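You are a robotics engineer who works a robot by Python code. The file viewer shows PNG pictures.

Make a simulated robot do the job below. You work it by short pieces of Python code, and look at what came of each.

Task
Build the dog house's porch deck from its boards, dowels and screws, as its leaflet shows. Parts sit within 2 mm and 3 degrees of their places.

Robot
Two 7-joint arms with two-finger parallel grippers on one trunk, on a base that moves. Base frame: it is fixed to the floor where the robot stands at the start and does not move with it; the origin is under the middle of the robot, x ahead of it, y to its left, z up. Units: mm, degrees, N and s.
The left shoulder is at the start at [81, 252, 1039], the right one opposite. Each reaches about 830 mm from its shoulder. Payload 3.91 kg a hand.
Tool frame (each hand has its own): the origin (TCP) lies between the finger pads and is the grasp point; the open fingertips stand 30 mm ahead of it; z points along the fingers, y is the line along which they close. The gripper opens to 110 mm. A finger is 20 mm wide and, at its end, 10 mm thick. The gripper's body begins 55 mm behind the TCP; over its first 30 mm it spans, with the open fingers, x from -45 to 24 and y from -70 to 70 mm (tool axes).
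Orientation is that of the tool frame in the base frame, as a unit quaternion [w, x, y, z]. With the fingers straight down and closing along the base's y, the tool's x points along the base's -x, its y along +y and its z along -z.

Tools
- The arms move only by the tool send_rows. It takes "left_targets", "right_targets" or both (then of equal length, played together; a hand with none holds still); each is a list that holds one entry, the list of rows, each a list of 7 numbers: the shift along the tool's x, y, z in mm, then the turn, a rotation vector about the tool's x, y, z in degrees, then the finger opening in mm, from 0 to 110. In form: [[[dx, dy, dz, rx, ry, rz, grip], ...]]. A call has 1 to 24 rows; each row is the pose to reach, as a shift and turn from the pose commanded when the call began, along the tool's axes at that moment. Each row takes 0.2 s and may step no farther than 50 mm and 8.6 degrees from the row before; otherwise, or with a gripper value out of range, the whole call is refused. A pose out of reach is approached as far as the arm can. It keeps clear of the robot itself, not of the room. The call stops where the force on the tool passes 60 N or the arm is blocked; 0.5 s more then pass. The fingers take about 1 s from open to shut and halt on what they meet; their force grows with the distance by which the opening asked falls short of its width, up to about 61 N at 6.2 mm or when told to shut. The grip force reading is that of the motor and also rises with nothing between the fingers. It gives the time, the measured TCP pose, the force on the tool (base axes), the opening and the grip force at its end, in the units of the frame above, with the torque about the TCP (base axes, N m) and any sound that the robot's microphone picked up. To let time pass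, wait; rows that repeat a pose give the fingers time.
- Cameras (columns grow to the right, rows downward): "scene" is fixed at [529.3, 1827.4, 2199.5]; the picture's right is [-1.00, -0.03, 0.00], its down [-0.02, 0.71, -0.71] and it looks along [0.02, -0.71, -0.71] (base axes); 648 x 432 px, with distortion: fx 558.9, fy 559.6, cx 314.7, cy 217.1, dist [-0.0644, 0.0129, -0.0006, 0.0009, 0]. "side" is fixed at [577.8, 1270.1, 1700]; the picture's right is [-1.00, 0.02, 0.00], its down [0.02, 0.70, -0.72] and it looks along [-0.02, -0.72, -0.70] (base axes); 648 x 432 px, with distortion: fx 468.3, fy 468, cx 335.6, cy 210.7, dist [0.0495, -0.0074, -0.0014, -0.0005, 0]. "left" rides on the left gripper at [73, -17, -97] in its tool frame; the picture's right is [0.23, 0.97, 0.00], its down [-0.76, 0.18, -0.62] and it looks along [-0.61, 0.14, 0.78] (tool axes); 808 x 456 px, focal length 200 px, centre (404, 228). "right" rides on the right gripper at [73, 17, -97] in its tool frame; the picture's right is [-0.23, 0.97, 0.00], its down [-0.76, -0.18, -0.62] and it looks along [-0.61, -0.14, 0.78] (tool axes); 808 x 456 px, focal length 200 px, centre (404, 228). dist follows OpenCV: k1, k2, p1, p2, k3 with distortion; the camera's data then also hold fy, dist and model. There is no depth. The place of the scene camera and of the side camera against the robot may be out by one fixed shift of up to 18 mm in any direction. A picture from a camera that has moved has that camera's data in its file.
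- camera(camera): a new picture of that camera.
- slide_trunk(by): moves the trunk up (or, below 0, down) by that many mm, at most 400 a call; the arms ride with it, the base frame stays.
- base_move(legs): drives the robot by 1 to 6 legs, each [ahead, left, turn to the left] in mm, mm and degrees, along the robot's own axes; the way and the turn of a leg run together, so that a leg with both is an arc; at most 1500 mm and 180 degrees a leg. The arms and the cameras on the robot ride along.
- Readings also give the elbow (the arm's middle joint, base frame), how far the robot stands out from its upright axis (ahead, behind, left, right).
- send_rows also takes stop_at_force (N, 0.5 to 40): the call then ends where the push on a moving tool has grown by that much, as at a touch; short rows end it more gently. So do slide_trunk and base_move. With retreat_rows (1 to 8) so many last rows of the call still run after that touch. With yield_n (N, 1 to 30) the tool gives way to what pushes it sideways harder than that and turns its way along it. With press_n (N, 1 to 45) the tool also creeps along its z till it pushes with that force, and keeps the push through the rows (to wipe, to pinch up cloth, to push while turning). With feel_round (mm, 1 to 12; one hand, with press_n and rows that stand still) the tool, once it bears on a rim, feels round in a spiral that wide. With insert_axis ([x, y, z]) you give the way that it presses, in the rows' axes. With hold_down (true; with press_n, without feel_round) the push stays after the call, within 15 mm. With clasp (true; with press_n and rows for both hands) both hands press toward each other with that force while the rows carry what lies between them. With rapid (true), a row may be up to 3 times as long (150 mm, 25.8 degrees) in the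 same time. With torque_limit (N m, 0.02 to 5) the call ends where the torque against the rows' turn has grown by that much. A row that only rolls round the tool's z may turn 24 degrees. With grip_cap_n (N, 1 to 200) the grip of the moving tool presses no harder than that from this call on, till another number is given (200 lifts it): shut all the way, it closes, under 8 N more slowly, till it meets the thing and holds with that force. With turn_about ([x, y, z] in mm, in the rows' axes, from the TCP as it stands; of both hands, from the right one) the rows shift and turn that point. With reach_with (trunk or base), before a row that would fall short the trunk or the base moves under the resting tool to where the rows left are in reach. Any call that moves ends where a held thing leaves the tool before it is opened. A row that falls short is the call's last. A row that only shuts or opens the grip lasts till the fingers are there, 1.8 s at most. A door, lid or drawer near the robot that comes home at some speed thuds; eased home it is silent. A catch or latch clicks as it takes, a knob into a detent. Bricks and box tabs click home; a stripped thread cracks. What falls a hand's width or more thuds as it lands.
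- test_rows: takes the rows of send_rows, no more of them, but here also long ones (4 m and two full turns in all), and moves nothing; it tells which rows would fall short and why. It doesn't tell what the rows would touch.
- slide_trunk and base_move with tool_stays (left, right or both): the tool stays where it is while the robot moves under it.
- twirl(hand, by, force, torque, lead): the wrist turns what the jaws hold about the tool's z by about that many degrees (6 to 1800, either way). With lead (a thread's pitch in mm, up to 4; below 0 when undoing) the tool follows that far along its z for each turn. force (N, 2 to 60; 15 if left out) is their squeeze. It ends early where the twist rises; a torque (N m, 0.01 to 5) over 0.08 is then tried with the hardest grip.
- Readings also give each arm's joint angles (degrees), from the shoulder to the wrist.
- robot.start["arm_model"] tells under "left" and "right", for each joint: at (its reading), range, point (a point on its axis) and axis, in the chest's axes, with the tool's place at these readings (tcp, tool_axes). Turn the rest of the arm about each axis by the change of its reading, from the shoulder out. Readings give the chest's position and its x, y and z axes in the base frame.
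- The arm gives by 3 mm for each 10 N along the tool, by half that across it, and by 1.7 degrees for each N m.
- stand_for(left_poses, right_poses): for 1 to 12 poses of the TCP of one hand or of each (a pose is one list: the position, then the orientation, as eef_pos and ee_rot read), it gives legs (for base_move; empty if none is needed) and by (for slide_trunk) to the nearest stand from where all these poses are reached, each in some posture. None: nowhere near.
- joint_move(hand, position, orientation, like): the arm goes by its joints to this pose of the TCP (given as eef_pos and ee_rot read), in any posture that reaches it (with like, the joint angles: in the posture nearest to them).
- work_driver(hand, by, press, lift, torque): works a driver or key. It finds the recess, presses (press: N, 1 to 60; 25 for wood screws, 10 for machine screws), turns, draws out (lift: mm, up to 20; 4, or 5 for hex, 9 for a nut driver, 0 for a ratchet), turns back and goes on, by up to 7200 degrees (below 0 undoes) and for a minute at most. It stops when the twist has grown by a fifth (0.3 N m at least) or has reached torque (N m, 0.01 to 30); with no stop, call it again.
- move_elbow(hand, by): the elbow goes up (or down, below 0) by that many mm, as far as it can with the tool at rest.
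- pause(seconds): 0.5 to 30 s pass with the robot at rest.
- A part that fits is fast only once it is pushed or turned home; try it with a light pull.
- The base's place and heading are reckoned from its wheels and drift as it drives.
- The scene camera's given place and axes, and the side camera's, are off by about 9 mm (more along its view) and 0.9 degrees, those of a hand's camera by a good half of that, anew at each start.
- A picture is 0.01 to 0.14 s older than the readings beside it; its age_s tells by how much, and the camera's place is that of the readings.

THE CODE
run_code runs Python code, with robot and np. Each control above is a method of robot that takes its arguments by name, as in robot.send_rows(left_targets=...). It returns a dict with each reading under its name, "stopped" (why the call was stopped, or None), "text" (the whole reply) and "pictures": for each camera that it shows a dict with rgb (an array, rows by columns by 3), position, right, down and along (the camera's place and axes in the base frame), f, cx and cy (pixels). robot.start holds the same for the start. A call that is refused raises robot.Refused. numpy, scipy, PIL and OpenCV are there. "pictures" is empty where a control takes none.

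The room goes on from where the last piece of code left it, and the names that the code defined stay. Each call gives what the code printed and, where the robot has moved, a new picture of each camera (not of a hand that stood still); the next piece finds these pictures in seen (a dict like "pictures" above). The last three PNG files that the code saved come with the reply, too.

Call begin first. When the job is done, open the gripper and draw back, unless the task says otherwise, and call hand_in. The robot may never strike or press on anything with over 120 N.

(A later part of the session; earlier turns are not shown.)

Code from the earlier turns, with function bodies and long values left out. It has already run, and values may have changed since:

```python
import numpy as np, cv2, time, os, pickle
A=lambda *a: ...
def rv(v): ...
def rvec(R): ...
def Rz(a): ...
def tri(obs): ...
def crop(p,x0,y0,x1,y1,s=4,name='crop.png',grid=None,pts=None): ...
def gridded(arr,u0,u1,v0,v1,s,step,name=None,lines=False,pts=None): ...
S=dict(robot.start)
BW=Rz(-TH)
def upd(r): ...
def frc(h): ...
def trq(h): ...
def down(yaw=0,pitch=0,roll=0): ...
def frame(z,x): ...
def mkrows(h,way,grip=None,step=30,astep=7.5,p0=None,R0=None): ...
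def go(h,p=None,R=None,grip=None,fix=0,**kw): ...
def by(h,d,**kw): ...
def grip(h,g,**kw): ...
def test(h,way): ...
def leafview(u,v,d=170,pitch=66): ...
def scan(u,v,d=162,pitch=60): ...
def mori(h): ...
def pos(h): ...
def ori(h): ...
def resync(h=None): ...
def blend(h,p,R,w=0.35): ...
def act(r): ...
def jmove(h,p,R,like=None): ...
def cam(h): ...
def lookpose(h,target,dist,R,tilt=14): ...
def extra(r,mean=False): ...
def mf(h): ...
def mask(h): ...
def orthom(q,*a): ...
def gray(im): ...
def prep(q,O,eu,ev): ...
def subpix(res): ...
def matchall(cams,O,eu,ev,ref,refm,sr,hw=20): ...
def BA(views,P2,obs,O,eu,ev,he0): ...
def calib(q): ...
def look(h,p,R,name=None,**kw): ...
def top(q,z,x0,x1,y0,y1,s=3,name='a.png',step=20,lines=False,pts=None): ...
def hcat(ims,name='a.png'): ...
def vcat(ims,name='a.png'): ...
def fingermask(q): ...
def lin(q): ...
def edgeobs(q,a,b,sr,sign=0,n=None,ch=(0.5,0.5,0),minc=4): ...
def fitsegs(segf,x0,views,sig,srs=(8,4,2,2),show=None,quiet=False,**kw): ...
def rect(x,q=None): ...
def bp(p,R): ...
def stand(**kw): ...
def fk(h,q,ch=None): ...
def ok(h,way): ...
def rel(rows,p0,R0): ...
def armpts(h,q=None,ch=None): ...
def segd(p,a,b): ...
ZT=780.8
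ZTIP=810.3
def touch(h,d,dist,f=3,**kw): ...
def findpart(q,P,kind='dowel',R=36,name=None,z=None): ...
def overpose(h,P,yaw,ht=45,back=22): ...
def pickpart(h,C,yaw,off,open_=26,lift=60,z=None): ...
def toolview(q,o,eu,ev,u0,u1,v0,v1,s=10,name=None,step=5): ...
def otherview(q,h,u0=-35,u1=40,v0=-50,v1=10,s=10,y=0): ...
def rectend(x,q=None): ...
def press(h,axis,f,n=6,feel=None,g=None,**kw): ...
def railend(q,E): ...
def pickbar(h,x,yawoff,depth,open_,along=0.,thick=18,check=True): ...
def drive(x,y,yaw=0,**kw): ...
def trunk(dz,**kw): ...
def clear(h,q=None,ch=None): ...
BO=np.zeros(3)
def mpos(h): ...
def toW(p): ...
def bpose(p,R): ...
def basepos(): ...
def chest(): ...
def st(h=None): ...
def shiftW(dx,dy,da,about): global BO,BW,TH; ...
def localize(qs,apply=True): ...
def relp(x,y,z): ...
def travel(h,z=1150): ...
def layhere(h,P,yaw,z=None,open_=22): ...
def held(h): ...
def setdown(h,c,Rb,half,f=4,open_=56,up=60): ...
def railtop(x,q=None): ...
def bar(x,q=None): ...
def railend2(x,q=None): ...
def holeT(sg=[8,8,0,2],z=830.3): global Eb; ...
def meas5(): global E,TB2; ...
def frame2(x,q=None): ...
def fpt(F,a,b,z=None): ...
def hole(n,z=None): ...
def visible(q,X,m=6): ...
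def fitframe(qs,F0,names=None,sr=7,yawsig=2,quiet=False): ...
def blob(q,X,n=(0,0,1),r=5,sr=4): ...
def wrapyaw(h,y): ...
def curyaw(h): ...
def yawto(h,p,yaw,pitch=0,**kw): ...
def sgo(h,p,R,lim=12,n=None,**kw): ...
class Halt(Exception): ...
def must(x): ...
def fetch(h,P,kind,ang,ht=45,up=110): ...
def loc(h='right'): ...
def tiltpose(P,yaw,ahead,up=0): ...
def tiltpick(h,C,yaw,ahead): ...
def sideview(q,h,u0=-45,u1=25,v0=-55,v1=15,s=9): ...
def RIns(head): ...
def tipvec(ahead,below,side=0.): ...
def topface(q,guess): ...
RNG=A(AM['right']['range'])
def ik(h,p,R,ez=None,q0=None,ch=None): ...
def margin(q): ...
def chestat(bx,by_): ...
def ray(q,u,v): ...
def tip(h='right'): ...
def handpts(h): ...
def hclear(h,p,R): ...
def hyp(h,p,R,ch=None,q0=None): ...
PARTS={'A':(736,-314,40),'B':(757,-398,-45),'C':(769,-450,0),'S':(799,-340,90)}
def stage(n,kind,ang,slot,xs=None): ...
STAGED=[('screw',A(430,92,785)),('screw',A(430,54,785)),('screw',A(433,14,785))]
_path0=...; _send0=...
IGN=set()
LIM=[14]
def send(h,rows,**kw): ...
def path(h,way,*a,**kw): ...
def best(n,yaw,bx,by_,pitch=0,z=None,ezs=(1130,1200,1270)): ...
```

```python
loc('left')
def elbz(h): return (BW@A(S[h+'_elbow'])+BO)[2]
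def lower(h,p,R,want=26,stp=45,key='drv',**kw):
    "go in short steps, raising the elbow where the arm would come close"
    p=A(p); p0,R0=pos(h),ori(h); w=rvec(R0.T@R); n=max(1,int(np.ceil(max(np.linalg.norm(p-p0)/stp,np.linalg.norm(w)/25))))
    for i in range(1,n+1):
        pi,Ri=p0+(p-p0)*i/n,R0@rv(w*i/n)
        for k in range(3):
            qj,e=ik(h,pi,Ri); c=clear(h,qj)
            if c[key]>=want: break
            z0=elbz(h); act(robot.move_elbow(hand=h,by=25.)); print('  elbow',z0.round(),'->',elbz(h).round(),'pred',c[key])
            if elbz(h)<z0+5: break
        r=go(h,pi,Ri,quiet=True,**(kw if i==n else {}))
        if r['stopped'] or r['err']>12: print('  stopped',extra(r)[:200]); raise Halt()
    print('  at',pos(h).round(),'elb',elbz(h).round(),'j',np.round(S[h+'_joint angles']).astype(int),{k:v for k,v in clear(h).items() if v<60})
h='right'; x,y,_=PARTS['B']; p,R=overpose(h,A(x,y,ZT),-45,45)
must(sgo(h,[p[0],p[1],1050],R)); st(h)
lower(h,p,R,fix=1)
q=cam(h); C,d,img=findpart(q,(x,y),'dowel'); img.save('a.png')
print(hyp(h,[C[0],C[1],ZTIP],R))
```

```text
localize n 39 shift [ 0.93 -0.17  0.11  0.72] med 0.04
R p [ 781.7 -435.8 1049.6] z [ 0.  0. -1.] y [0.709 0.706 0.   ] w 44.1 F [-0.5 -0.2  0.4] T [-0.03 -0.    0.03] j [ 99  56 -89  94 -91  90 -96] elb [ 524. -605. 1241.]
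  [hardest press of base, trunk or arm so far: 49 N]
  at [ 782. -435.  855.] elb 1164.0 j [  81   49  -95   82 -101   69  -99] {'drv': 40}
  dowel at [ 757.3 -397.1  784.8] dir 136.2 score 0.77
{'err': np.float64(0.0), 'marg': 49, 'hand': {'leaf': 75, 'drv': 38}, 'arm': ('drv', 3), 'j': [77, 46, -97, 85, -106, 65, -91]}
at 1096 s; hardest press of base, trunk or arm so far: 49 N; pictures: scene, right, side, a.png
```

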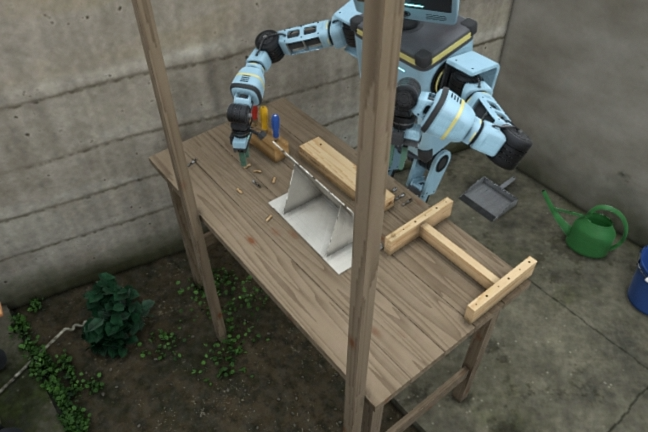

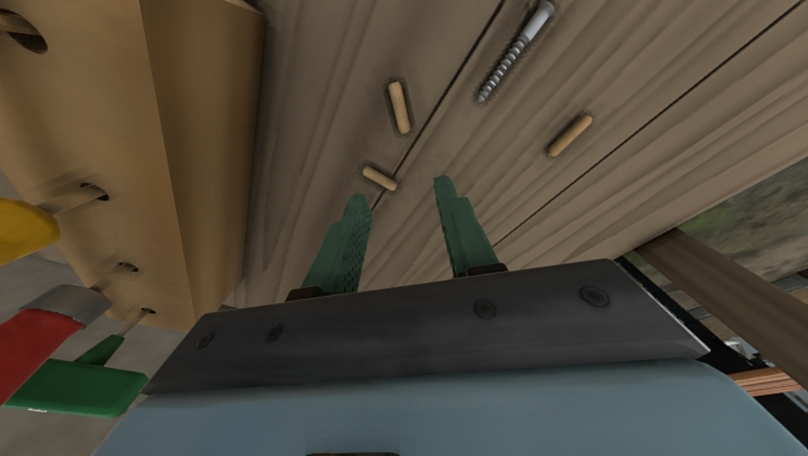

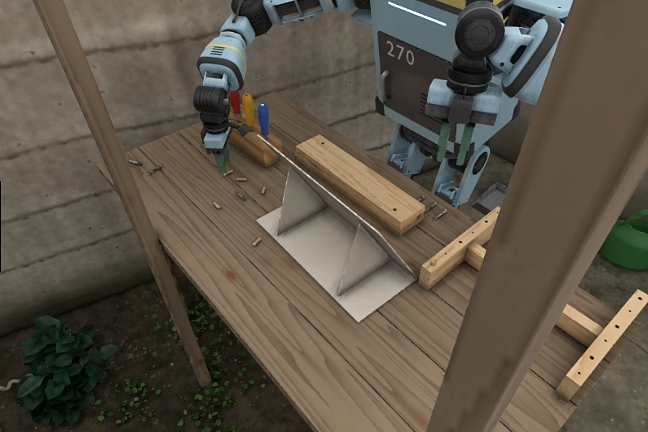

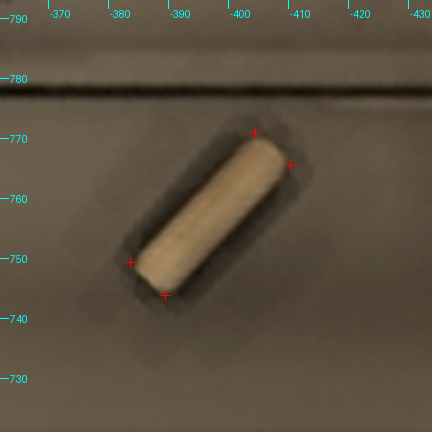

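```python
def vpose(C,yaw,pitch,off=0,up=0):
    "the fingers' end, at 'off' along the tool's x, is over C; low corner 'up' over the table"
    R=down(yaw,pitch); e=R@A(off,0,30); p=A(C[0]-e[0],C[1]-e[1],0); t=np.radians(abs(pitch))
    p[2]=ZTIP-30+30*np.cos(t)+10*np.sin(t)+up; return p,R
def pickv(h,C,yaw,pitch=0,off=0,open_=26,lift=70,want=24,key='drv',wr=(3.5,8.5)):
    p,R=vpose(C,yaw,pitch,off)
    lower(h,p+[0,0,25],R,want,key=key,grip=open_,fix=1)
    for k in range(3):
        if clear(h,ik(h,p,R)[0])[key]>=want: break
        z0=elbz(h); act(robot.move_elbow(hand=h,by=25.)); print('  elbow',z0.round(),'->',elbz(h).round())
    go(h,p+[0,0,5],R,step=6,fix=2,quiet=True); print('  ',{k:v for k,v in clear(h).items() if v<60})
    r=touch(h,[0,0,-1],9,1.5)
    if r['stopped']: by(h,[0,0,0.4],quiet=True)
    grip(h,0); w=S[h+'_width']; by(h,[0,0,lift],step=12,quiet=True); print('  width',w,S[h+'_width']); must(wr[0]<S[h+'_width']<wr[1])
def layv(h,C,yaw,pitch=0,off=0,open_=22):
    p,R=vpose(C,yaw,pitch,off)
    must(sgo(h,p+[0,0,60],R)); go(h,p+[0,0,25],R,fix=1,quiet=True); go(h,p+[0,0,6],R,step=6,quiet=True)
    touch(h,[0,0,-1],10,2); w=S[h+'_width']
    send(h,[[0,0,0,0,0,0,float(g)] for g in (w+0.5,w+3.5,w+3.5,w+3.5,w+3.5,w+7,w+7,max(open_,w+12),max(open_,w+12))])
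    by(h,[0,0,55],step=10,quiet=True)
pickv(h,C,136.2+180-360,-12,-2)
q=cam(h); crop(q,300,100,500,280,5,'a.png')
```

```text
[hardest press of base, trunk or arm so far: 49 N]
  at [ 760. -401.  836.] elb 1146.0 j [  78   46  -93   78  -90   70 -106] {'drv': 23}
  [hardest press of base, trunk or arm so far: 49 N]
  elbow 1146.0 -> 1166.0
  [hardest press of base, trunk or arm so far: 49 N]
  elbow 1166.0 -> 1189.0
  [hardest press of base, trunk or arm so far: 49 N]
  [hardest press of base, trunk or arm so far: 49 N]
   {'drv': 31}
  touch: hardest press of base, trunk or arm so far: 49 N | stopped in row 4 (right hand): the force on the tool changed by as much as was asked; the commanded pose now lies on the row's line, as far along as the tool got [ 761.3 -400.7  811.9] [-0.9 -0.8  0.1]
  [hardest press of base, trunk or arm so far: 49 N]
  width 5.7 5.7
at 1107 s; hardest press of base, trunk or arm so far: 49 N; pictures: scene, right, side, a.png
```

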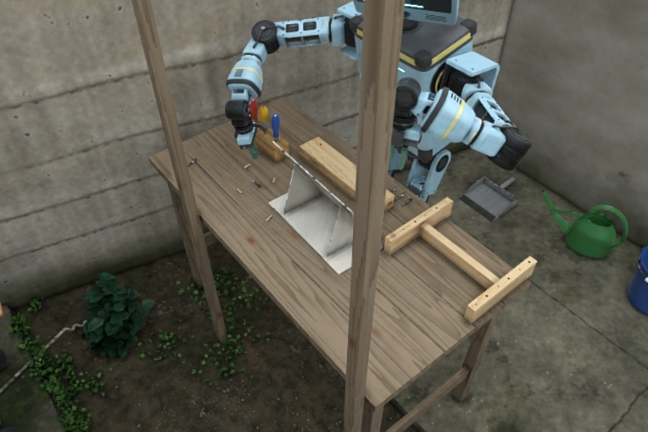

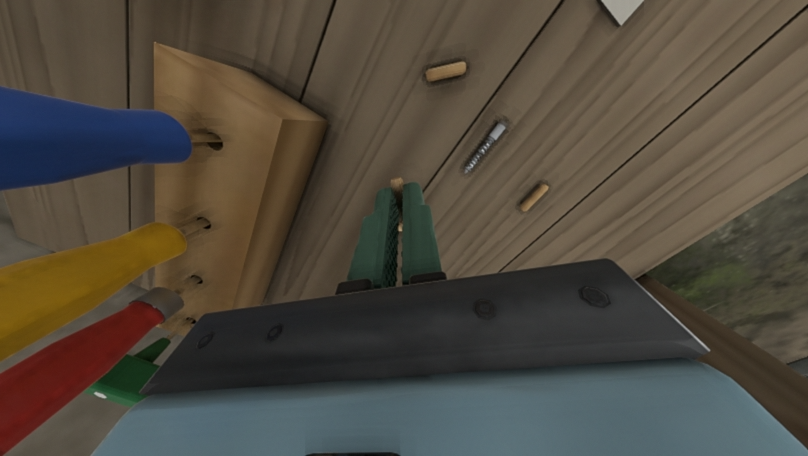

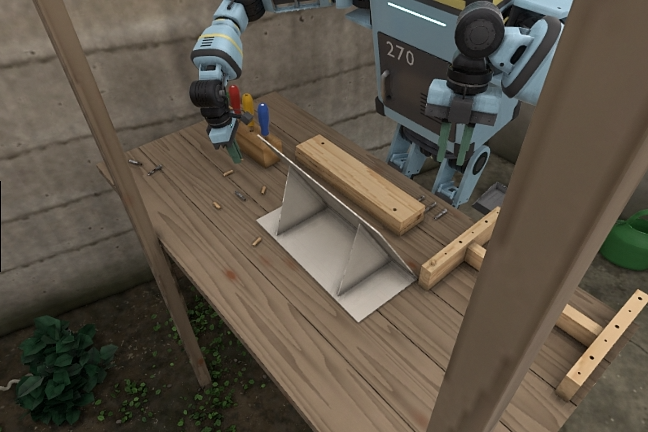

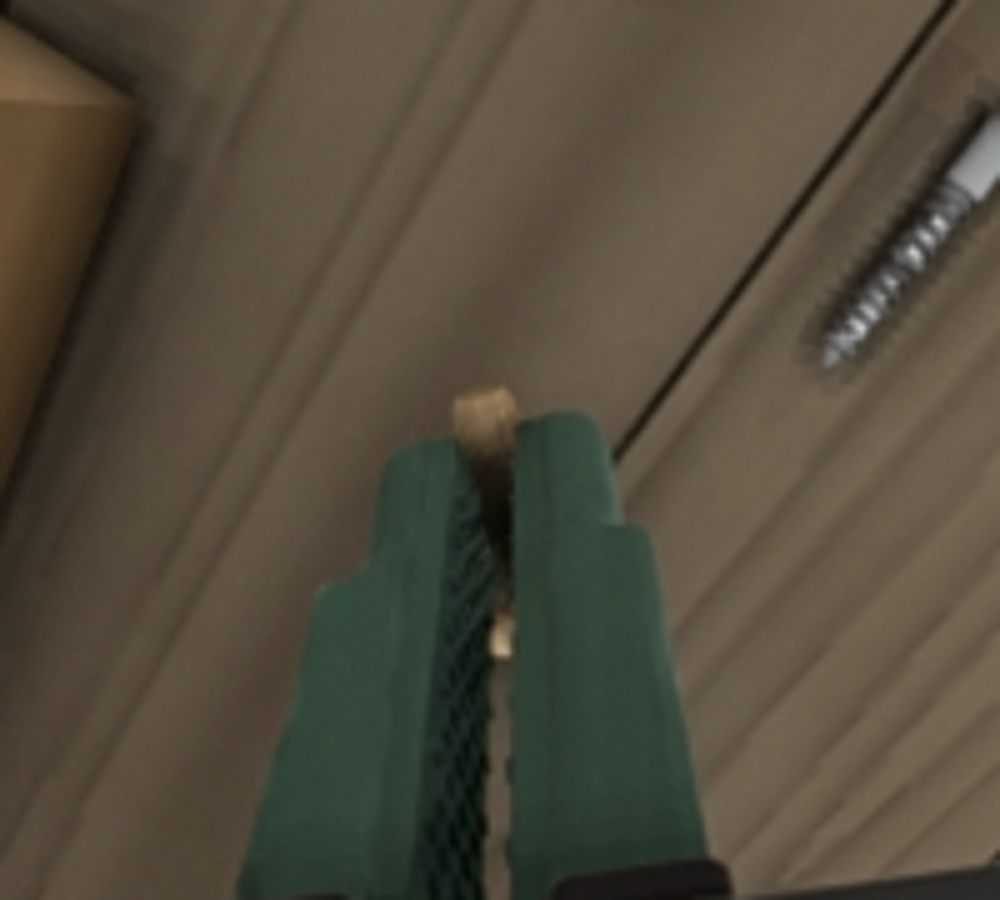

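```python
HARD=['hardest press of base, trunk or arm so far: 49 N']
def extra(r,mean=False):
    out=[]
    for l in r['text'].split('\n'):
        k=l.split(':')[0]
        if k in robot.start or k.startswith('at ') or 'joints allow a turn' in k or 'mean force' in k or l.strip() in HARD: continue
        out.append(l)
    return ' | '.join(out)
def outandlay(kind,slot,yl,pitch,off,bx=140,by_=-100,lyaw=None):
    h='right'; p=pos(h)
    must(sgo(h,[p[0],min(p[1],-370),max(p[2],930)],ori(h))); p=pos(h); must(sgo(h,[min(p[0],800),p[1],1080],ori(h)))
    must(yawto(h,[680,-360,1100],yl))
    drive(bx,by_); xs=424 if kind=='dowel' else 430
    must(sgo(h,[xs+30,slot-40,1000],down(yl)))
    layv(h,(xs,slot),yl,pitch,off); q=cam(h); C,d,img2=findpart(q,(xs,slot),kind,R=30)
    STAGED.append((kind,C)); must(sgo(h,[xs+30,slot-40,1000],down(yl))); return img2
def goin(bx=290,by_=-100,yaw=-45):
    h='right'; b=basepos()
    must(yawto(h,relp(400,-250,1120),yaw)); drive(bx,by_); loc('left')
outandlay('dowel',-24,0,-12,-2).save('a.png')
```

```text
base [ 138.6 -102.1    0.3] None
  touch: force [431.4 -24.7 810.7] [ 0.6 -0.4  0.2]
  dowel at [427.1 -24.7 784.8] dir 179.6 score 0.64
at 1132 s; hardest press of base, trunk or arm so far: 49 N; pictures: scene, right, left, side, a.png
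```

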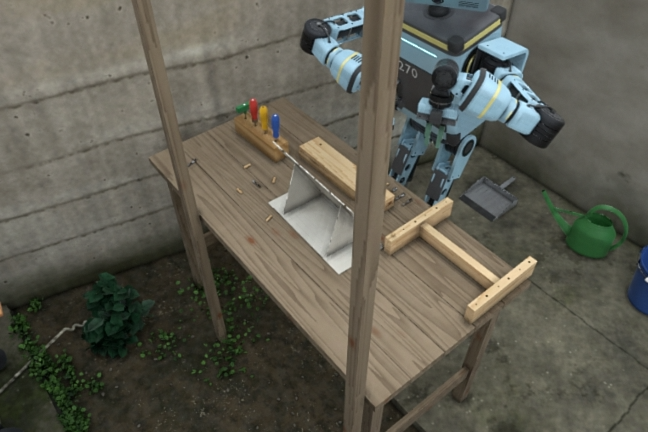

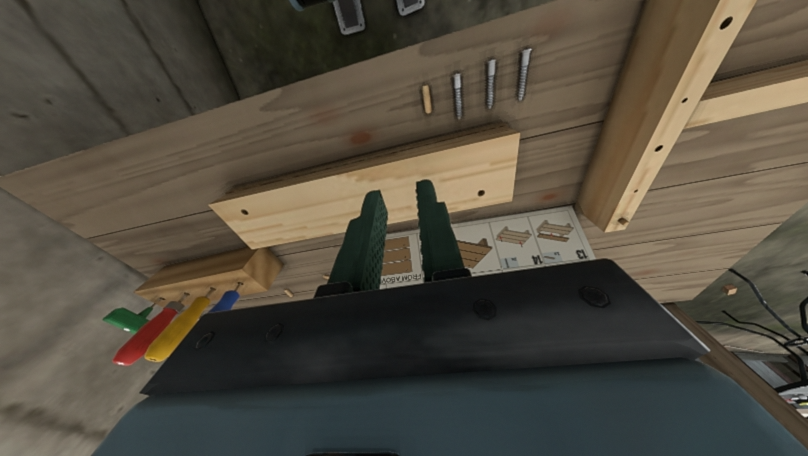

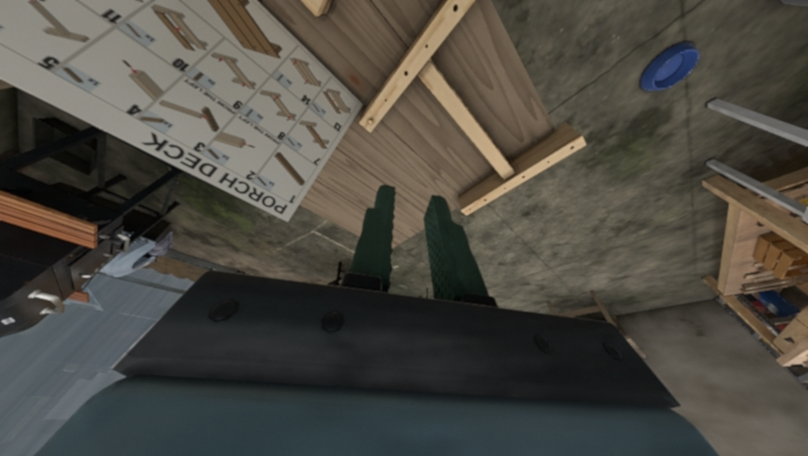

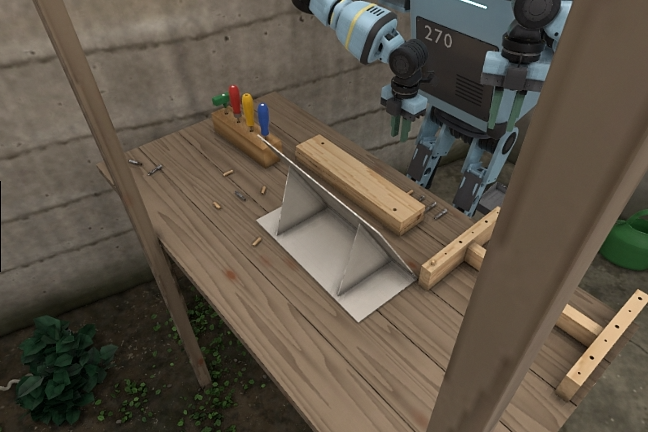

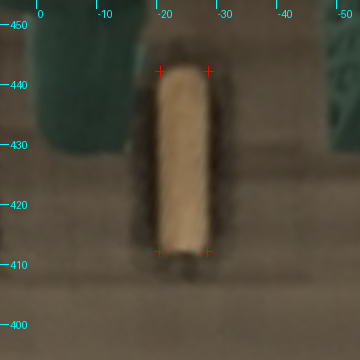

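```python
def getv(n,kind,ang,pitch,off,ht=45,want=24):
    h='right'; x,y,_=PARTS[n]; yaw=wrapyaw(h,ang+180); p,R=overpose(h,A(x,y,ZT),yaw,ht)
    must(yawto(h,[p[0],min(p[1],-350),1090],yaw,grip=44)); must(sgo(h,[p[0],min(p[1],-350),1000],R))
    lower(h,p,R,want,fix=1); q=cam(h); C,d,img=findpart(q,(x,y),kind); a=np.degrees(np.arctan2(d[1],d[0]))
    if kind=='dowel': a=(a-ang+90)%180-90+ang
    img.save('b.png'); must(abs((a-ang+180)%360-180)<20 and np.hypot(C[0]-x,C[1]-y)<12)
    pickv(h,C,a+180,pitch,off,want=want)
goin(yaw=0); getv('C','dowel',180,-12,-2)
outandlay('dowel',-62,0,-12,-2).save('a.png')
```

```text
base [284.  -96.5   0.3] None
  localize n 40 shift [ 2.85 -2.23  0.05 -0.07] med 0.05
  at [ 812. -458.  856.] elb 1192.0 j [  92   45 -111   73  -89   62 -150] {'drv': 58}
  dowel at [ 772.3 -450.3  784.8] dir 179.2 score 0.89
  at [ 777. -450.  836.] elb 1182.0 j [  91   42 -113   70  -81   69 -153] {'drv': 43}
   {'drv': 38}
  touch: force [ 774.7 -450.4  811.3] [0.6 1.  0.7]
  width 6.2 6.2
  base [ 140.3 -101.4    0.3] None
  touch: force [428.4 -59.8 811.8] [ 0.4  1.1 -0.5]
  dowel at [425.9 -59.3 784.8] dir 178.8 score 0.61
at 1177 s; hardest press of base, trunk or arm so far: 49 N; pictures: scene, right, side, b.png, a.png
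```

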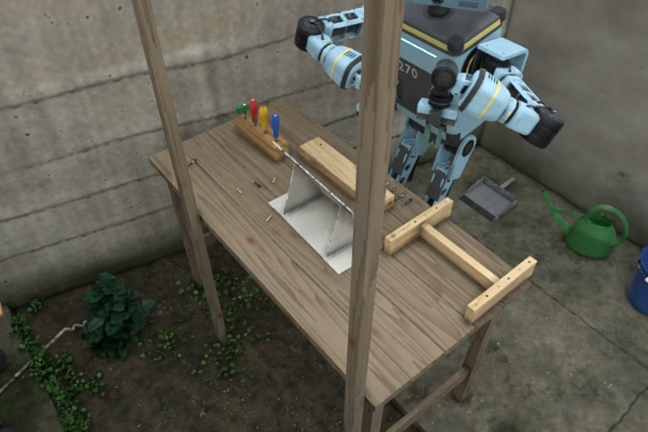

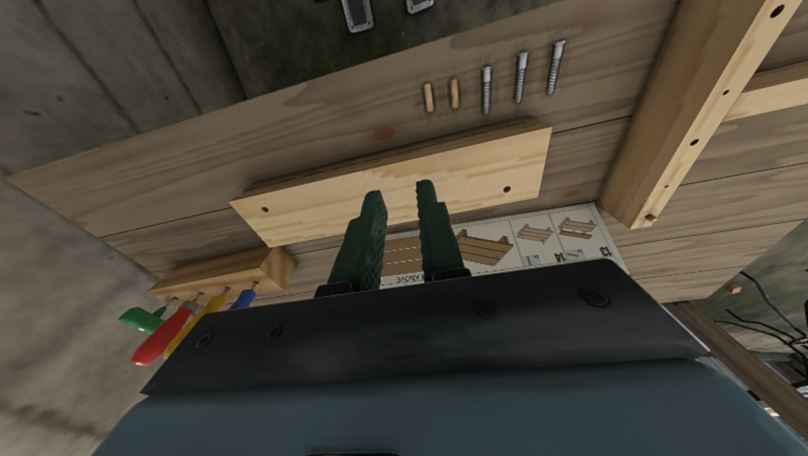

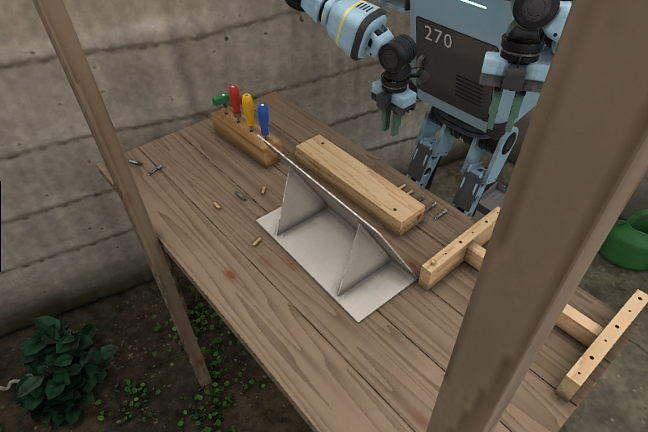

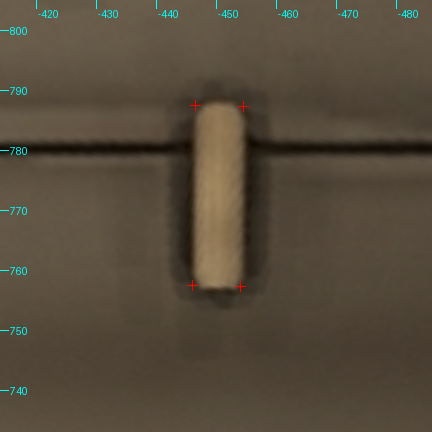

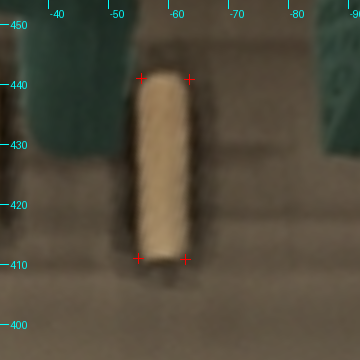

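```python
PARTS.update(D=(872,-346,90),S=(801,-340,90),A=(738,-314,40),E=(869,-159,18))
goin(yaw=-90); getv('S','screw',90,0,-8)
im1=outandlay('screw',-276,0,0,-8,bx=110)
goin(bx=300,yaw=-90)
for pitch in (0,10): print(hyp('right',*vpose(PARTS['D'],-90,pitch)), hyp('right',*overpose('right',A(872,-346,ZT),-90,45)))
im1.save('a.png')
```

```text
base [294.7 -98.9   0.2] None
  localize n 36 shift [-0.82  2.6  -0.2   0.56] med 0.05
  at [ 792. -383.  856.] elb 1198.0 j [  94   41 -114   83  -92   60  -46] {}
  screw at [ 800.  -339.9  784.8] dir 91.0 score 0.37
  at [ 800. -332.  836.] elb 1183.0 j [  91   34 -113   79  -93   60  -43] {'leaf': 40, 'drv': 56}
  off by [ 2.7 -1.4 -1.2] 0.2
   {'leaf': 45, 'drv': 43}
  touch: force [ 800.8 -333.1  811. ] [ 0.5  0.1 -0.3]
  width 5.3 5.3
  base [107.7 -99.2   0.1] None
  touch: force [ 421.5 -275.6  810.4] [ 0.4 -0.2 -1.6]
  screw at [ 394.7 -275.4  784.8] dir -0.5 score 0.55
  base [ 298.9 -100.    -0.1] None
  localize n 37 shift [-0.41 -3.44 -0.06  0.96] med 0.05
{'err': np.float64(0.0), 'marg': 39, 'hand': {'leaf': 102, 'drv': 154}, 'arm': ('drv', 54), 'j': [85, 22, -107, 51, -87, 62, -60]} {'err': np.float64(0.0), 'marg': 39, 'hand': {'leaf': 119, 'drv': 141}, 'arm': ('drv', 82), 'j': [91, 32, -108, 62, -87, 65, -59]}
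{'err': np.float64(0.0), 'marg': 34, 'hand': {'leaf': 67, 'drv': 159}, 'arm': ('leaf', 47), 'j': [87, 18, -112, 50, -93, 66, -53]} {'err': np.float64(0.0), 'marg': 39, 'hand': {'leaf': 119, 'drv': 141}, 'arm': ('drv', 82), 'j': [91, 32, -108, 62, -87, 65, -59]}
at 1229 s; hardest press of base, trunk or arm so far: 49 N; pictures: scene, right, left, side, b.png, a.png
```

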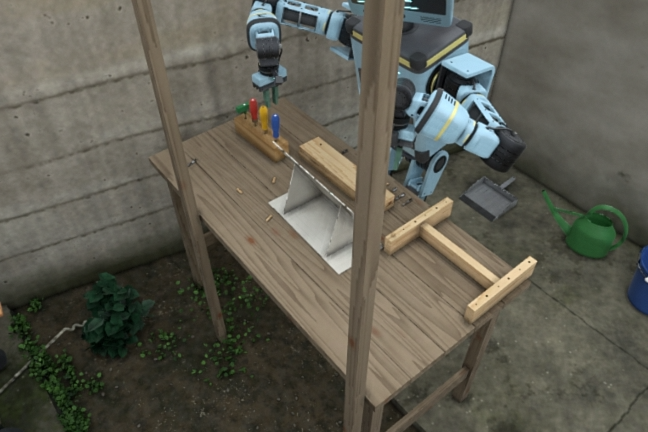

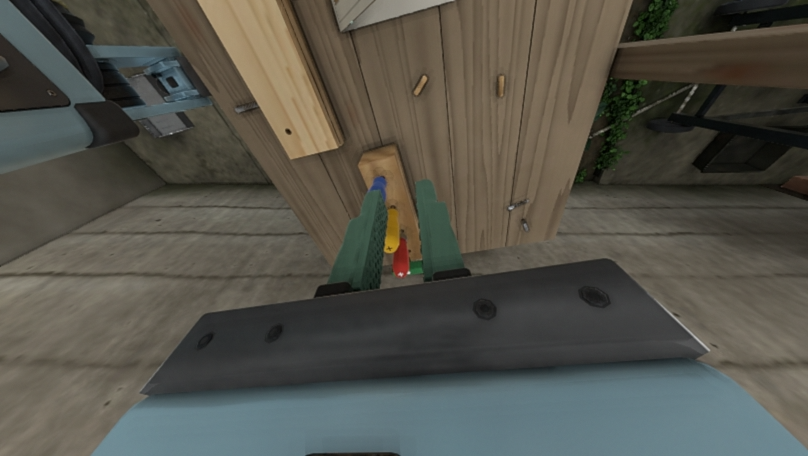

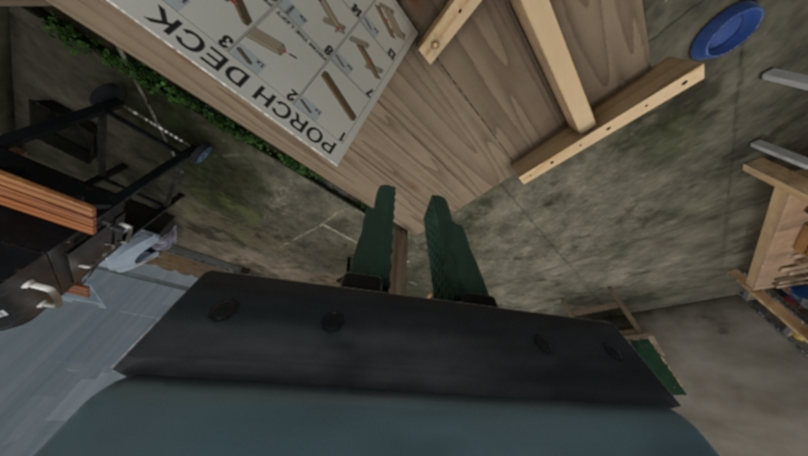

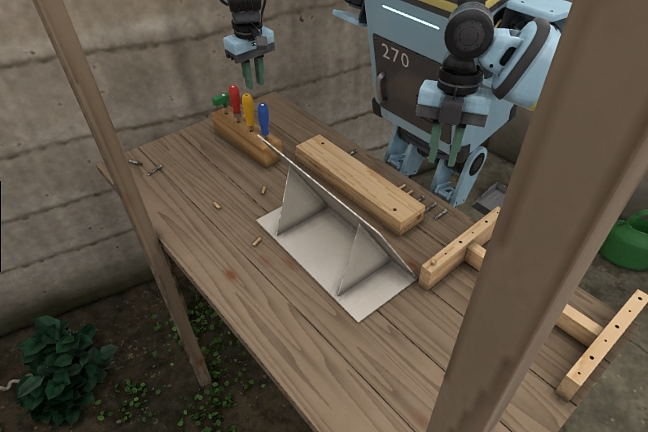

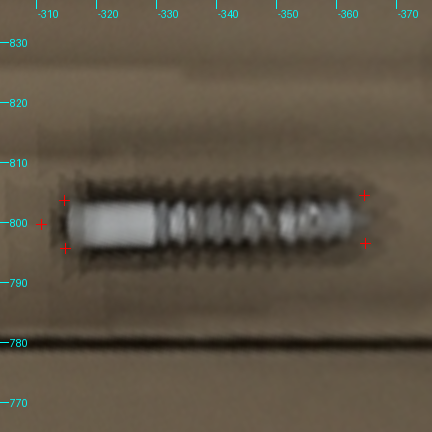

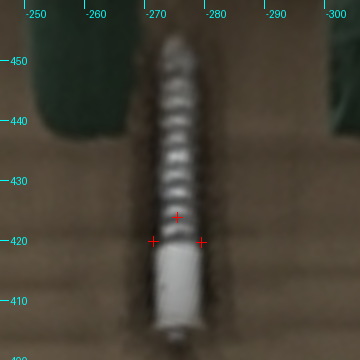

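```python
STAGED[-1]=('screw',A(430,-275.4,785))
def outandlay(kind,slot,yl,pitch,off,bx=140,by_=-100):
    h='right'; p=pos(h)
    must(sgo(h,[p[0],min(p[1],-370),max(p[2],930)],ori(h))); p=pos(h); must(sgo(h,[min(p[0],800),p[1],1080],ori(h)))
    must(yawto(h,[680,-360,1100],yl))
    drive(bx,by_); xs=424 if kind=='dowel' else 430
    must(sgo(h,[xs+30,slot-40,1000],down(yl)))
    layv(h,(xs,slot),yl,pitch,off); q=cam(h); C,d,img2=findpart(q,(xs,slot),kind,R=28 if kind=='dowel' else 36)
    STAGED.append((kind,C)); must(sgo(h,[xs+30,slot-40,1000],down(yl))); return img2
getv('D','dowel',90,0,0)
im1=outandlay('dowel',-98,0,0,0); im1.save('a.png')
goin(bx=290,yaw=-140)
for pitch in (0,-8,8): print(hyp('right',*vpose(PARTS['A'],-140,pitch)))
print(hyp('right',*overpose('right',A(738,-314,ZT),-140,45)))
```

```text
at [ 863. -390.  856.] elb 1174.0 j [  90   32 -106   62  -88   65  -59] {}
  dowel at [ 871.5 -347.4  784.8] dir 91.7 score 0.63
  at [ 872. -348.  836.] elb 1157.0 j [  88   25 -106   56  -89   65  -60] {}
   {'drv': 56}
  touch: force [ 872.9 -346.3  810. ] [-0.2 -1.6  0. ]
  width 6.0 6.0
  base [ 143.8 -101.9   -0.1] None
  touch: force [423.8 -97.5 810.4] [-0.5  0.5  0.2]
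  dowel at [424.9 -97.4 784.8] dir 179.3 score 0.71
  base [ 295.4 -104.9    0.3] None
  localize n 39 shift [ 0.29 -0.95  0.08  0.76] med 0.04
{'err': np.float64(0.0), 'marg': 39, 'hand': {'leaf': 20, 'drv': 90}, 'arm': ('drv', 12), 'j': [83, 37, -107, 91, -107, 63, 20]}
{'err': np.float64(0.0), 'marg': 41, 'hand': {'leaf': 31, 'drv': 64}, 'arm': ('drv', -4), 'j': [81, 42, -106, 96, -113, 56, 23]}
{'err': np.float64(0.0), 'marg': 39, 'hand': {'leaf': 15, 'drv': 104}, 'arm': ('leaf', -1), 'j': [84, 32, -108, 84, -101, 70, 17]}
{'err': np.float64(0.0), 'marg': 38, 'hand': {'leaf': 45, 'drv': 48}, 'arm': ('drv', 27), 'j': [87, 46, -107, 106, -108, 67, 25]}
at 1276 s; hardest press of base, trunk or arm so far: 49 N; pictures: scene, right, left, side, b.png, a.png
```

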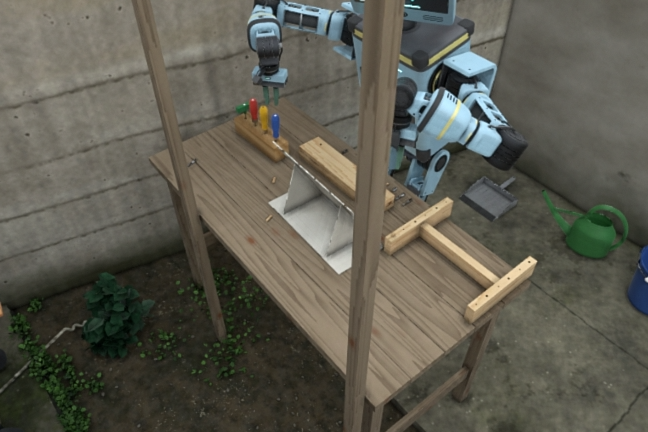

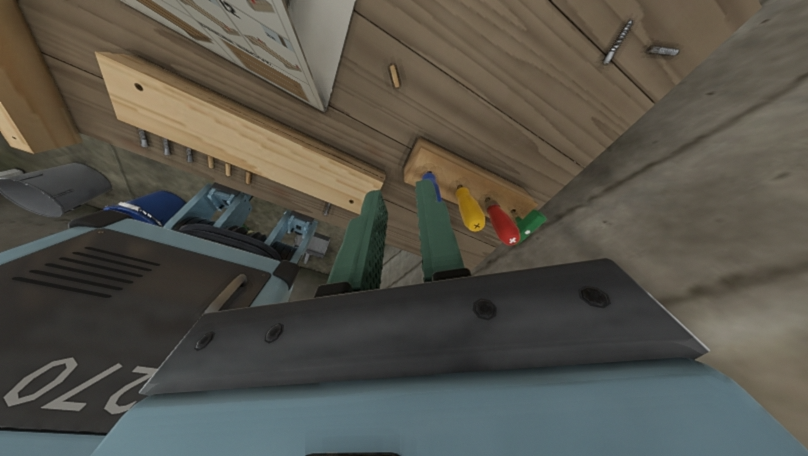

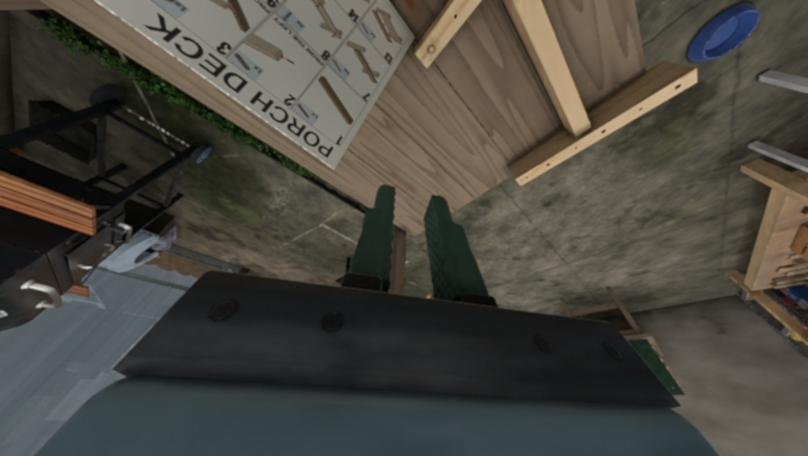

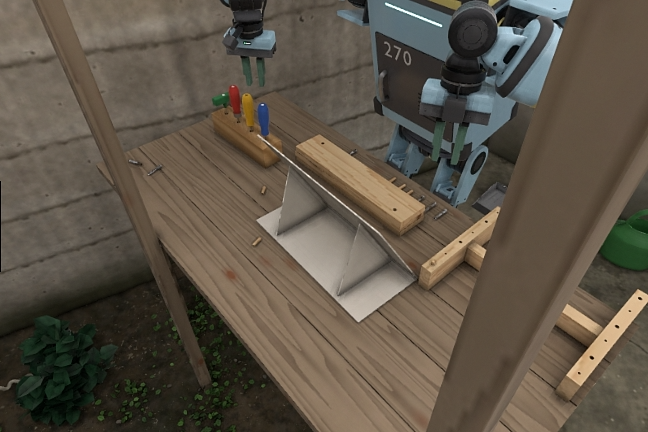

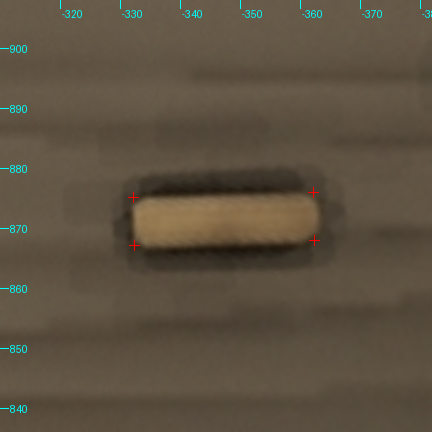

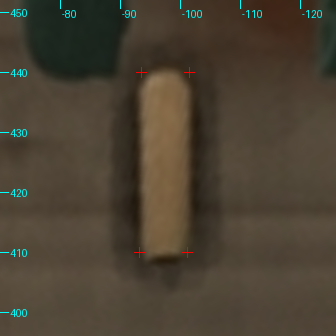

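```python
def opt(n,yaw,pitch,bx=None,by_=None,ezs=(1130,1170,1200),off=0,ch=None):
    x,y,_=PARTS[n]; b=basepos(); ch=ch or chestat(bx or b[0],b[1] if by_ is None else by_); o=[]; p,R=vpose((x,y),yaw,pitch,off)
    q0=A([88,35,-106,70,-90,65,-60-(wrapyaw('right',yaw)+90)])
    for ez in ezs:
        qj,e=ik('right',p,R,ez=ez,ch=ch,q0=q0); c=clear('right',qj,ch); c.pop('tab',None); k=min(c,key=c.get)
        o.append('%d:%s%d e%.0f m%d'%(fk('right',qj,ch)[2][3][2],k[0],c[k],e,margin(qj)))
    print(n,yaw,pitch,hclear('right',p,R),' | '.join(o))
opt('A',-140,0,off=4)
for pt in (5,15,25): opt('A',-230,pt)
for pt in (-15,-25): opt('A',-50,pt)
for by_ in (-100,-160):
  for pt in (25,35,45): opt('E',108-360,pt,315,by_,ezs=(1080,1130,1170)); opt('E',-72,-pt,315,by_,ezs=(1080,1130,1170))
```

```text
A -140 0 {'leaf': 23, 'drv': 86} 1130:d1 e0 m47 | 1169:d21 e0 m31 | 1199:l22 e0 m19
A -230 5 {'leaf': 47, 'drv': 67} 1130:d3 e0 m48 | 1169:d23 e0 m31 | 1199:l33 e0 m19
A -230 15 {'leaf': 70, 'drv': 67} 1130:d6 e0 m49 | 1169:d26 e0 m31 | 1199:d37 e0 m17
A -230 25 {'leaf': 91, 'drv': 67} 1130:d12 e0 m47 | 1169:d30 e0 m27 | 1199:d44 e0 m12
A -50 -15 {'leaf': 23, 'drv': 67} 1130:d6 e0 m49 | 1169:l22 e0 m31 | 1199:l22 e0 m17
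A -50 -25 {'leaf': 45, 'drv': 67} 1130:d12 e0 m47 | 1169:d30 e0 m27 | 1199:l43 e0 m12
E -252 25 {'leaf': 77, 'drv': 240} 1080:l-5 e0 m27 | 1129:l-5 e0 m27 | 1163:l-25 e0 m-33
E -72 -25 {'leaf': 83, 'drv': 233} 1080:l-5 e0 m27 | 1129:l-5 e0 m27 | 1163:l-25 e0 m-33
E -252 35 {'leaf': 87, 'drv': 233} 1088:l0 e1 m13 | 1116:l-1 e1 m-34 | 1128:l-2 e2 m-34
E -72 -35 {'leaf': 100, 'drv': 228} 1088:l0 e1 m13 | 1116:l-1 e1 m-34 | 1128:l-2 e2 m-34
E -252 45 {'leaf': 102, 'drv': 228} 1091:l22 e8 m8 | 1092:l23 e8 m9 | 1098:l24 e8 m5
E -72 -45 {'leaf': 117, 'drv': 224} 1091:l22 e8 m8 | 1092:l23 e8 m9 | 1098:l24 e8 m7
E -252 25 {'leaf': 77, 'drv': 240} 1094:l-14 e1 m9 | 1121:l-16 e1 m-35 | 1134:l-16 e2 m-36
E -72 -25 {'leaf': 83, 'drv': 233} 1094:l-14 e1 m9 | 1121:l-16 e1 m-35 | 1134:l-16 e2 m-36
E -252 35 {'leaf': 87, 'drv': 233} 1100:l12 e5 m9 | 1102:l12 e5 m9 | 1111:l14 e5 m-4
E -72 -35 {'leaf': 100, 'drv': 228} 1100:l12 e5 m9 | 1102:l12 e5 m9 | 1112:l13 e5 m-8
E -252 45 {'leaf': 102, 'drv': 228} 1092:l35 e11 m8 | 1092:l35 e11 m9 | 1097:l36 e11 m8
E -72 -45 {'leaf': 117, 'drv': 224} 1092:l35 e11 m8 | 1092:l35 e11 m9 | 1097:l36 e11 m8
at 1276 s; hardest press of base, trunk or arm so far: 49 N; pictures: none, as the robot has not moved
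```

```python
p,R=overpose(h,A(738,-314,ZT),-140,45)
must(sgo(h,[p[0],-355,1040],R,grip=50)); lower(h,p+[0,0,50],R,26,fix=1)
q=cam(h); C,d,img=findpart(q,(738,-314),'dowel'); a=np.degrees(np.arctan2(d[1],d[0])); a=(a-40+90)%180-90+40; img.save('a.png')
must(sgo(h,[745,-370,1000],down(-150))); must(sgo(h,[750,-365,1000],down(-190)))
p,R=vpose(C,a+90-360,20,4.5); must(sgo(h,[p[0],p[1]-25,980],R)); st(h); print(clear(h))
pickv(h,C,a+90-360,20,4.5,open_=46,wr=(25,31),want=26)
q=cam(h); crop(q,300,100,500,280,5,'b.png')
```

```text
at [ 699. -335.  906.] elb 1201.0 j [  93   49 -106  111 -103   72   25] {'leaf': 48, 'drv': 41}
  dowel at [ 737.9 -314.6  784.8] dir -136.8 score 0.58
R p [ 742.3 -344.3  980.1] z [-0.235  0.251 -0.939] y [-0.73  -0.684 -0.   ] w 49.7 F [0.3 0.3 0. ] T [-0.01 -0.01  0.02] j [ 96  49 -96  93 -74  80  88] elb [ 556. -586. 1215.]
{'wall': 190, 'leaf': 69, 'drv': 79, 'post': 189, 'tab': 235}
  at [ 742. -319.  837.] elb 1152.0 j [  83   40 -101   82  -80   66   84] {'drv': 28}
  elbow 1152.0 -> 1173.0
  elbow 1173.0 -> 1193.0
   {'drv': 34}
  touch: force [ 742.  -318.4  810.2] [-0.5 -0.8  0.9]
  width 28.9 28.9
at 1298 s; hardest press of base, trunk or arm so far: 49 N; pictures: scene, right, side, a.png, b.png
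```

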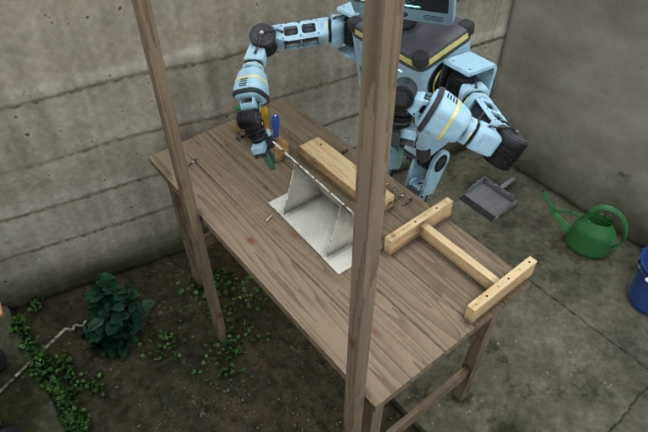

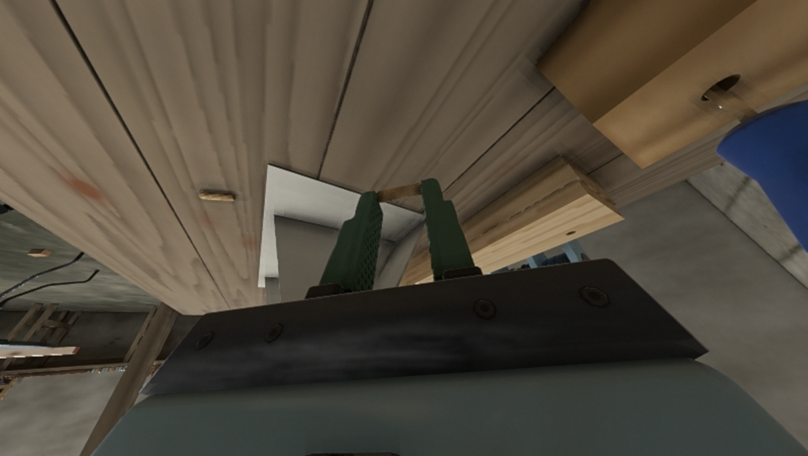

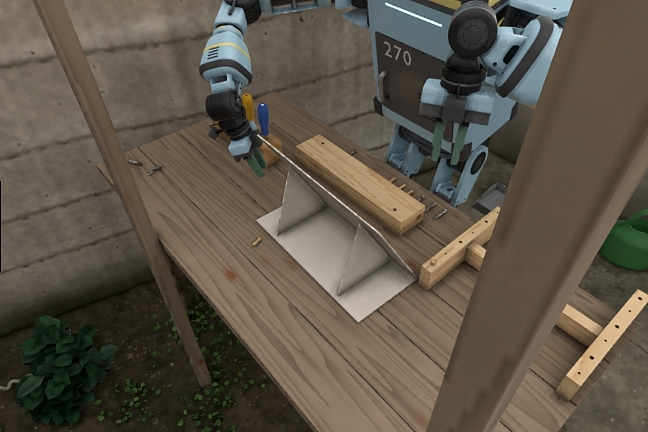

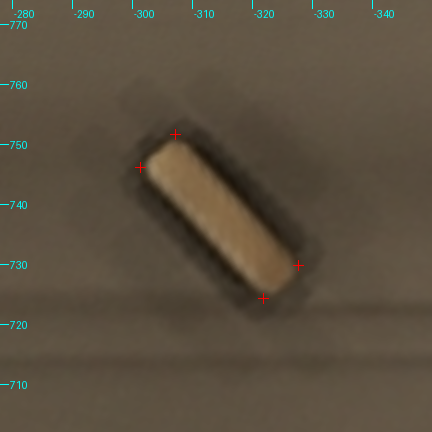

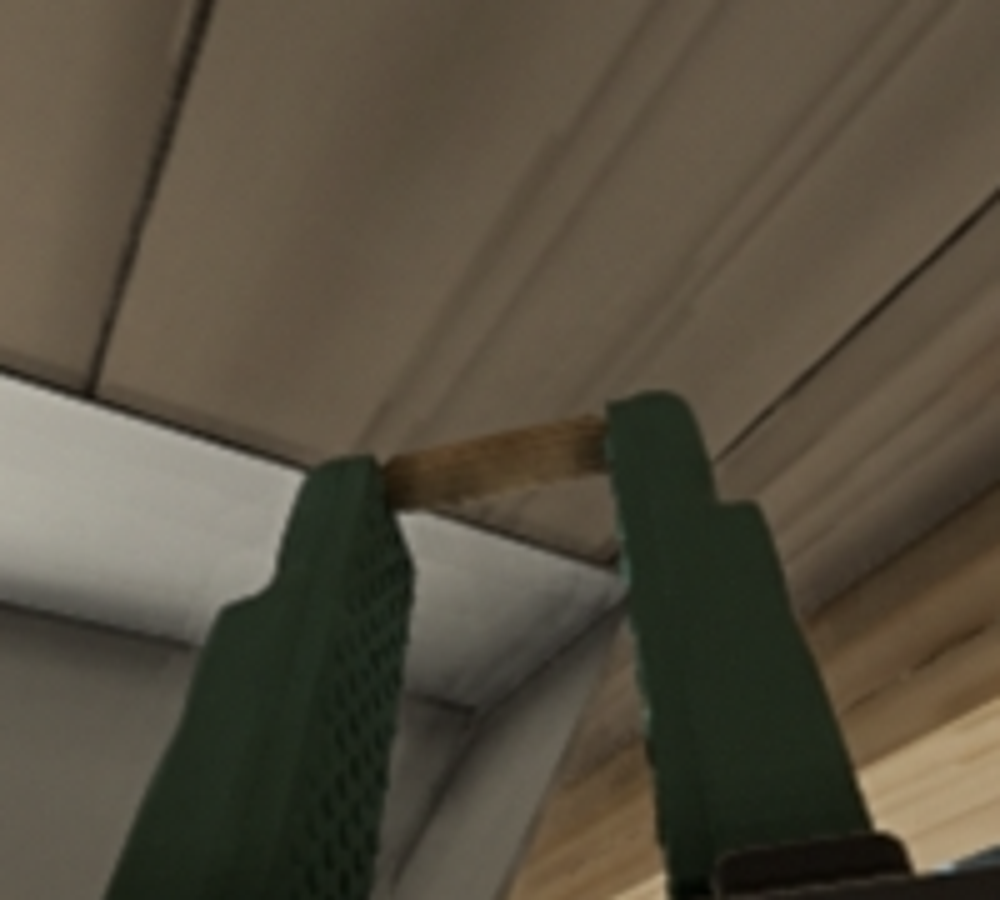

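```python
outandlay('dowel',-200,-90,20,4.5,bx=100).save('a.png')
cH,CH=chest(); bH=basepos().copy()
def chest_model(bx,by_,yaw,t):
    "t=0: working height (chest z 1121), t=1: as now (1249)"
    bow=np.radians(28.9+(11.2-28.9)*t); dx=49+(cH[0]-bH[0]-49)*t; Rb=Rz(yaw)
    C=Rb@rv(A(0,np.degrees(bow),0)); return A(bx,by_,0)+Rb@A(dx,0,1121+128*t),C
print(cH-A(bH[0],bH[1],0),CH.round(3),chest_model(*bH,1)[1].round(3))
for t in (0.3,0.6):
  for (bx,by_,yw) in ((315,-100,0),(315,-160,0),(300,-140,15)):
    print('t',t,bx,by_,yw); ch=chest_model(bx,by_,yw,t)
    for pt in (35,45): opt('E',-252,pt,ch=ch,ezs=(1050,1100,1150))
    opt('T',15,30,ch=ch,ezs=(1080,1130)); opt('U',-68,30,ch=ch,ezs=(1080,1130))
```

```text
base [104.6 -92.1   0.4] None
  touch: force [ 425.7 -192.7  812.9] [-0.8 -0.4  0.3]
  dowel at [ 426.3 -197.3  784.8] dir 179.9 score 0.79
[  -3.02   -5.76 1246.2 ] [[ 0.98 -0.    0.2 ]
 [ 0.    1.    0.  ]
 [-0.2  -0.    0.98]] [[ 0.98 -0.01  0.19]
 [ 0.01  1.    0.  ]
 [-0.19  0.    0.98]]
t 0.3 315 -100 0
E -252 35 {'leaf': 87, 'drv': 233} 1049:d-1 e0 m46 | 1099:d47 e0 m33 | 1149:l44 e0 m7
E -252 45 {'leaf': 102, 'drv': 228} 1049:d-1 e0 m46 | 1099:d46 e0 m24 | 1149:l51 e0 m-9
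T 15 30 {'leaf': 351, 'drv': 110} 1080:d-11 e0 m-22 | 1129:d16 e0 m-27
U -68 30 {'leaf': 279, 'drv': 208} 1080:d11 e0 m38 | 1129:d62 e0 m-8
t 0.3 315 -160 0
E -252 35 {'leaf': 87, 'drv': 233} 1049:d2 e0 m38 | 1099:d52 e0 m31 | 1149:l47 e0 m4
E -252 45 {'leaf': 102, 'drv': 228} 1049:d2 e0 m38 | 1099:d51 e0 m21 | 1149:l50 e0 m-19
T 15 30 {'leaf': 351, 'drv': 110} 1080:d10 e0 m-5 | 1129:d32 e0 m-5
U -68 30 {'leaf': 279, 'drv': 208} 1080:d11 e0 m43 | 1129:d58 e0 m13
t 0.3 300 -140 15
E -252 35 {'leaf': 87, 'drv': 233} 1050:d17 e0 m56 | 1099:d62 e0 m37 | 1149:l63 e0 m15
E -252 45 {'leaf': 102, 'drv': 228} 1049:d16 e0 m56 | 1099:d61 e0 m31 | 1149:p61 e0 m6
T 15 30 {'leaf': 351, 'drv': 110} 1080:d3 e0 m-10 | 1129:d27 e0 m-9
U -68 30 {'leaf': 279, 'drv': 208} 1080:d12 e0 m38 | 1129:d58 e0 m23
t 0.6 315 -100 0
E -252 35 {'leaf': 87, 'drv': 233} 1050:d-9 e0 m39 | 1099:d43 e0 m38 | 1149:l31 e0 m5
E -252 45 {'leaf': 102, 'drv': 228} 1049:d-8 e0 m38 | 1099:d44 e0 m25 | 1141:l22 e0 m-32
T 15 30 {'leaf': 351, 'drv': 110} 1080:d-17 e0 m-28 | 1129:d13 e0 m-33
U -68 30 {'leaf': 279, 'drv': 208} 1079:d15 e2 m8 | 1095:d29 e3 m-28
t 0.6 315 -160 0
E -252 35 {'leaf': 87, 'drv': 233} 1050:d-9 e0 m31 | 1099:d44 e0 m30 | 1149:l31 e0 m-5
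E -252 45 {'leaf': 102, 'drv': 228} 1049:d-9 e0 m30 | 1099:d44 e0 m18 | 1130:l36 e0 m-33
T 15 30 {'leaf': 351, 'drv': 110} 1080:d1 e0 m-12 | 1129:d26 e0 m-11
U -68 30 {'leaf': 279, 'drv': 208} 1080:d13 e0 m32 | 1129:d58 e0 m3
t 0.6 300 -140 15
E -252 35 {'leaf': 87, 'drv': 233} 1050:d5 e0 m52 | 1099:d59 e0 m45 | 1149:l58 e0 m19
E -252 45 {'leaf': 102, 'drv': 228} 1050:d4 e0 m55 | 1099:d59 e0 m39 | 1149:p61 e0 m9
T 15 30 {'leaf': 351, 'drv': 110} 1080:d-2 e0 m-14 | 1130:d25 e0 m-13
U -68 30 {'leaf': 279, 'drv': 208} 1080:d11 e0 m32 | 1130:d58 e0 m36
at 1324 s; hardest press of base, trunk or arm so far: 49 N; pictures: scene, right, left, side, a.png
```

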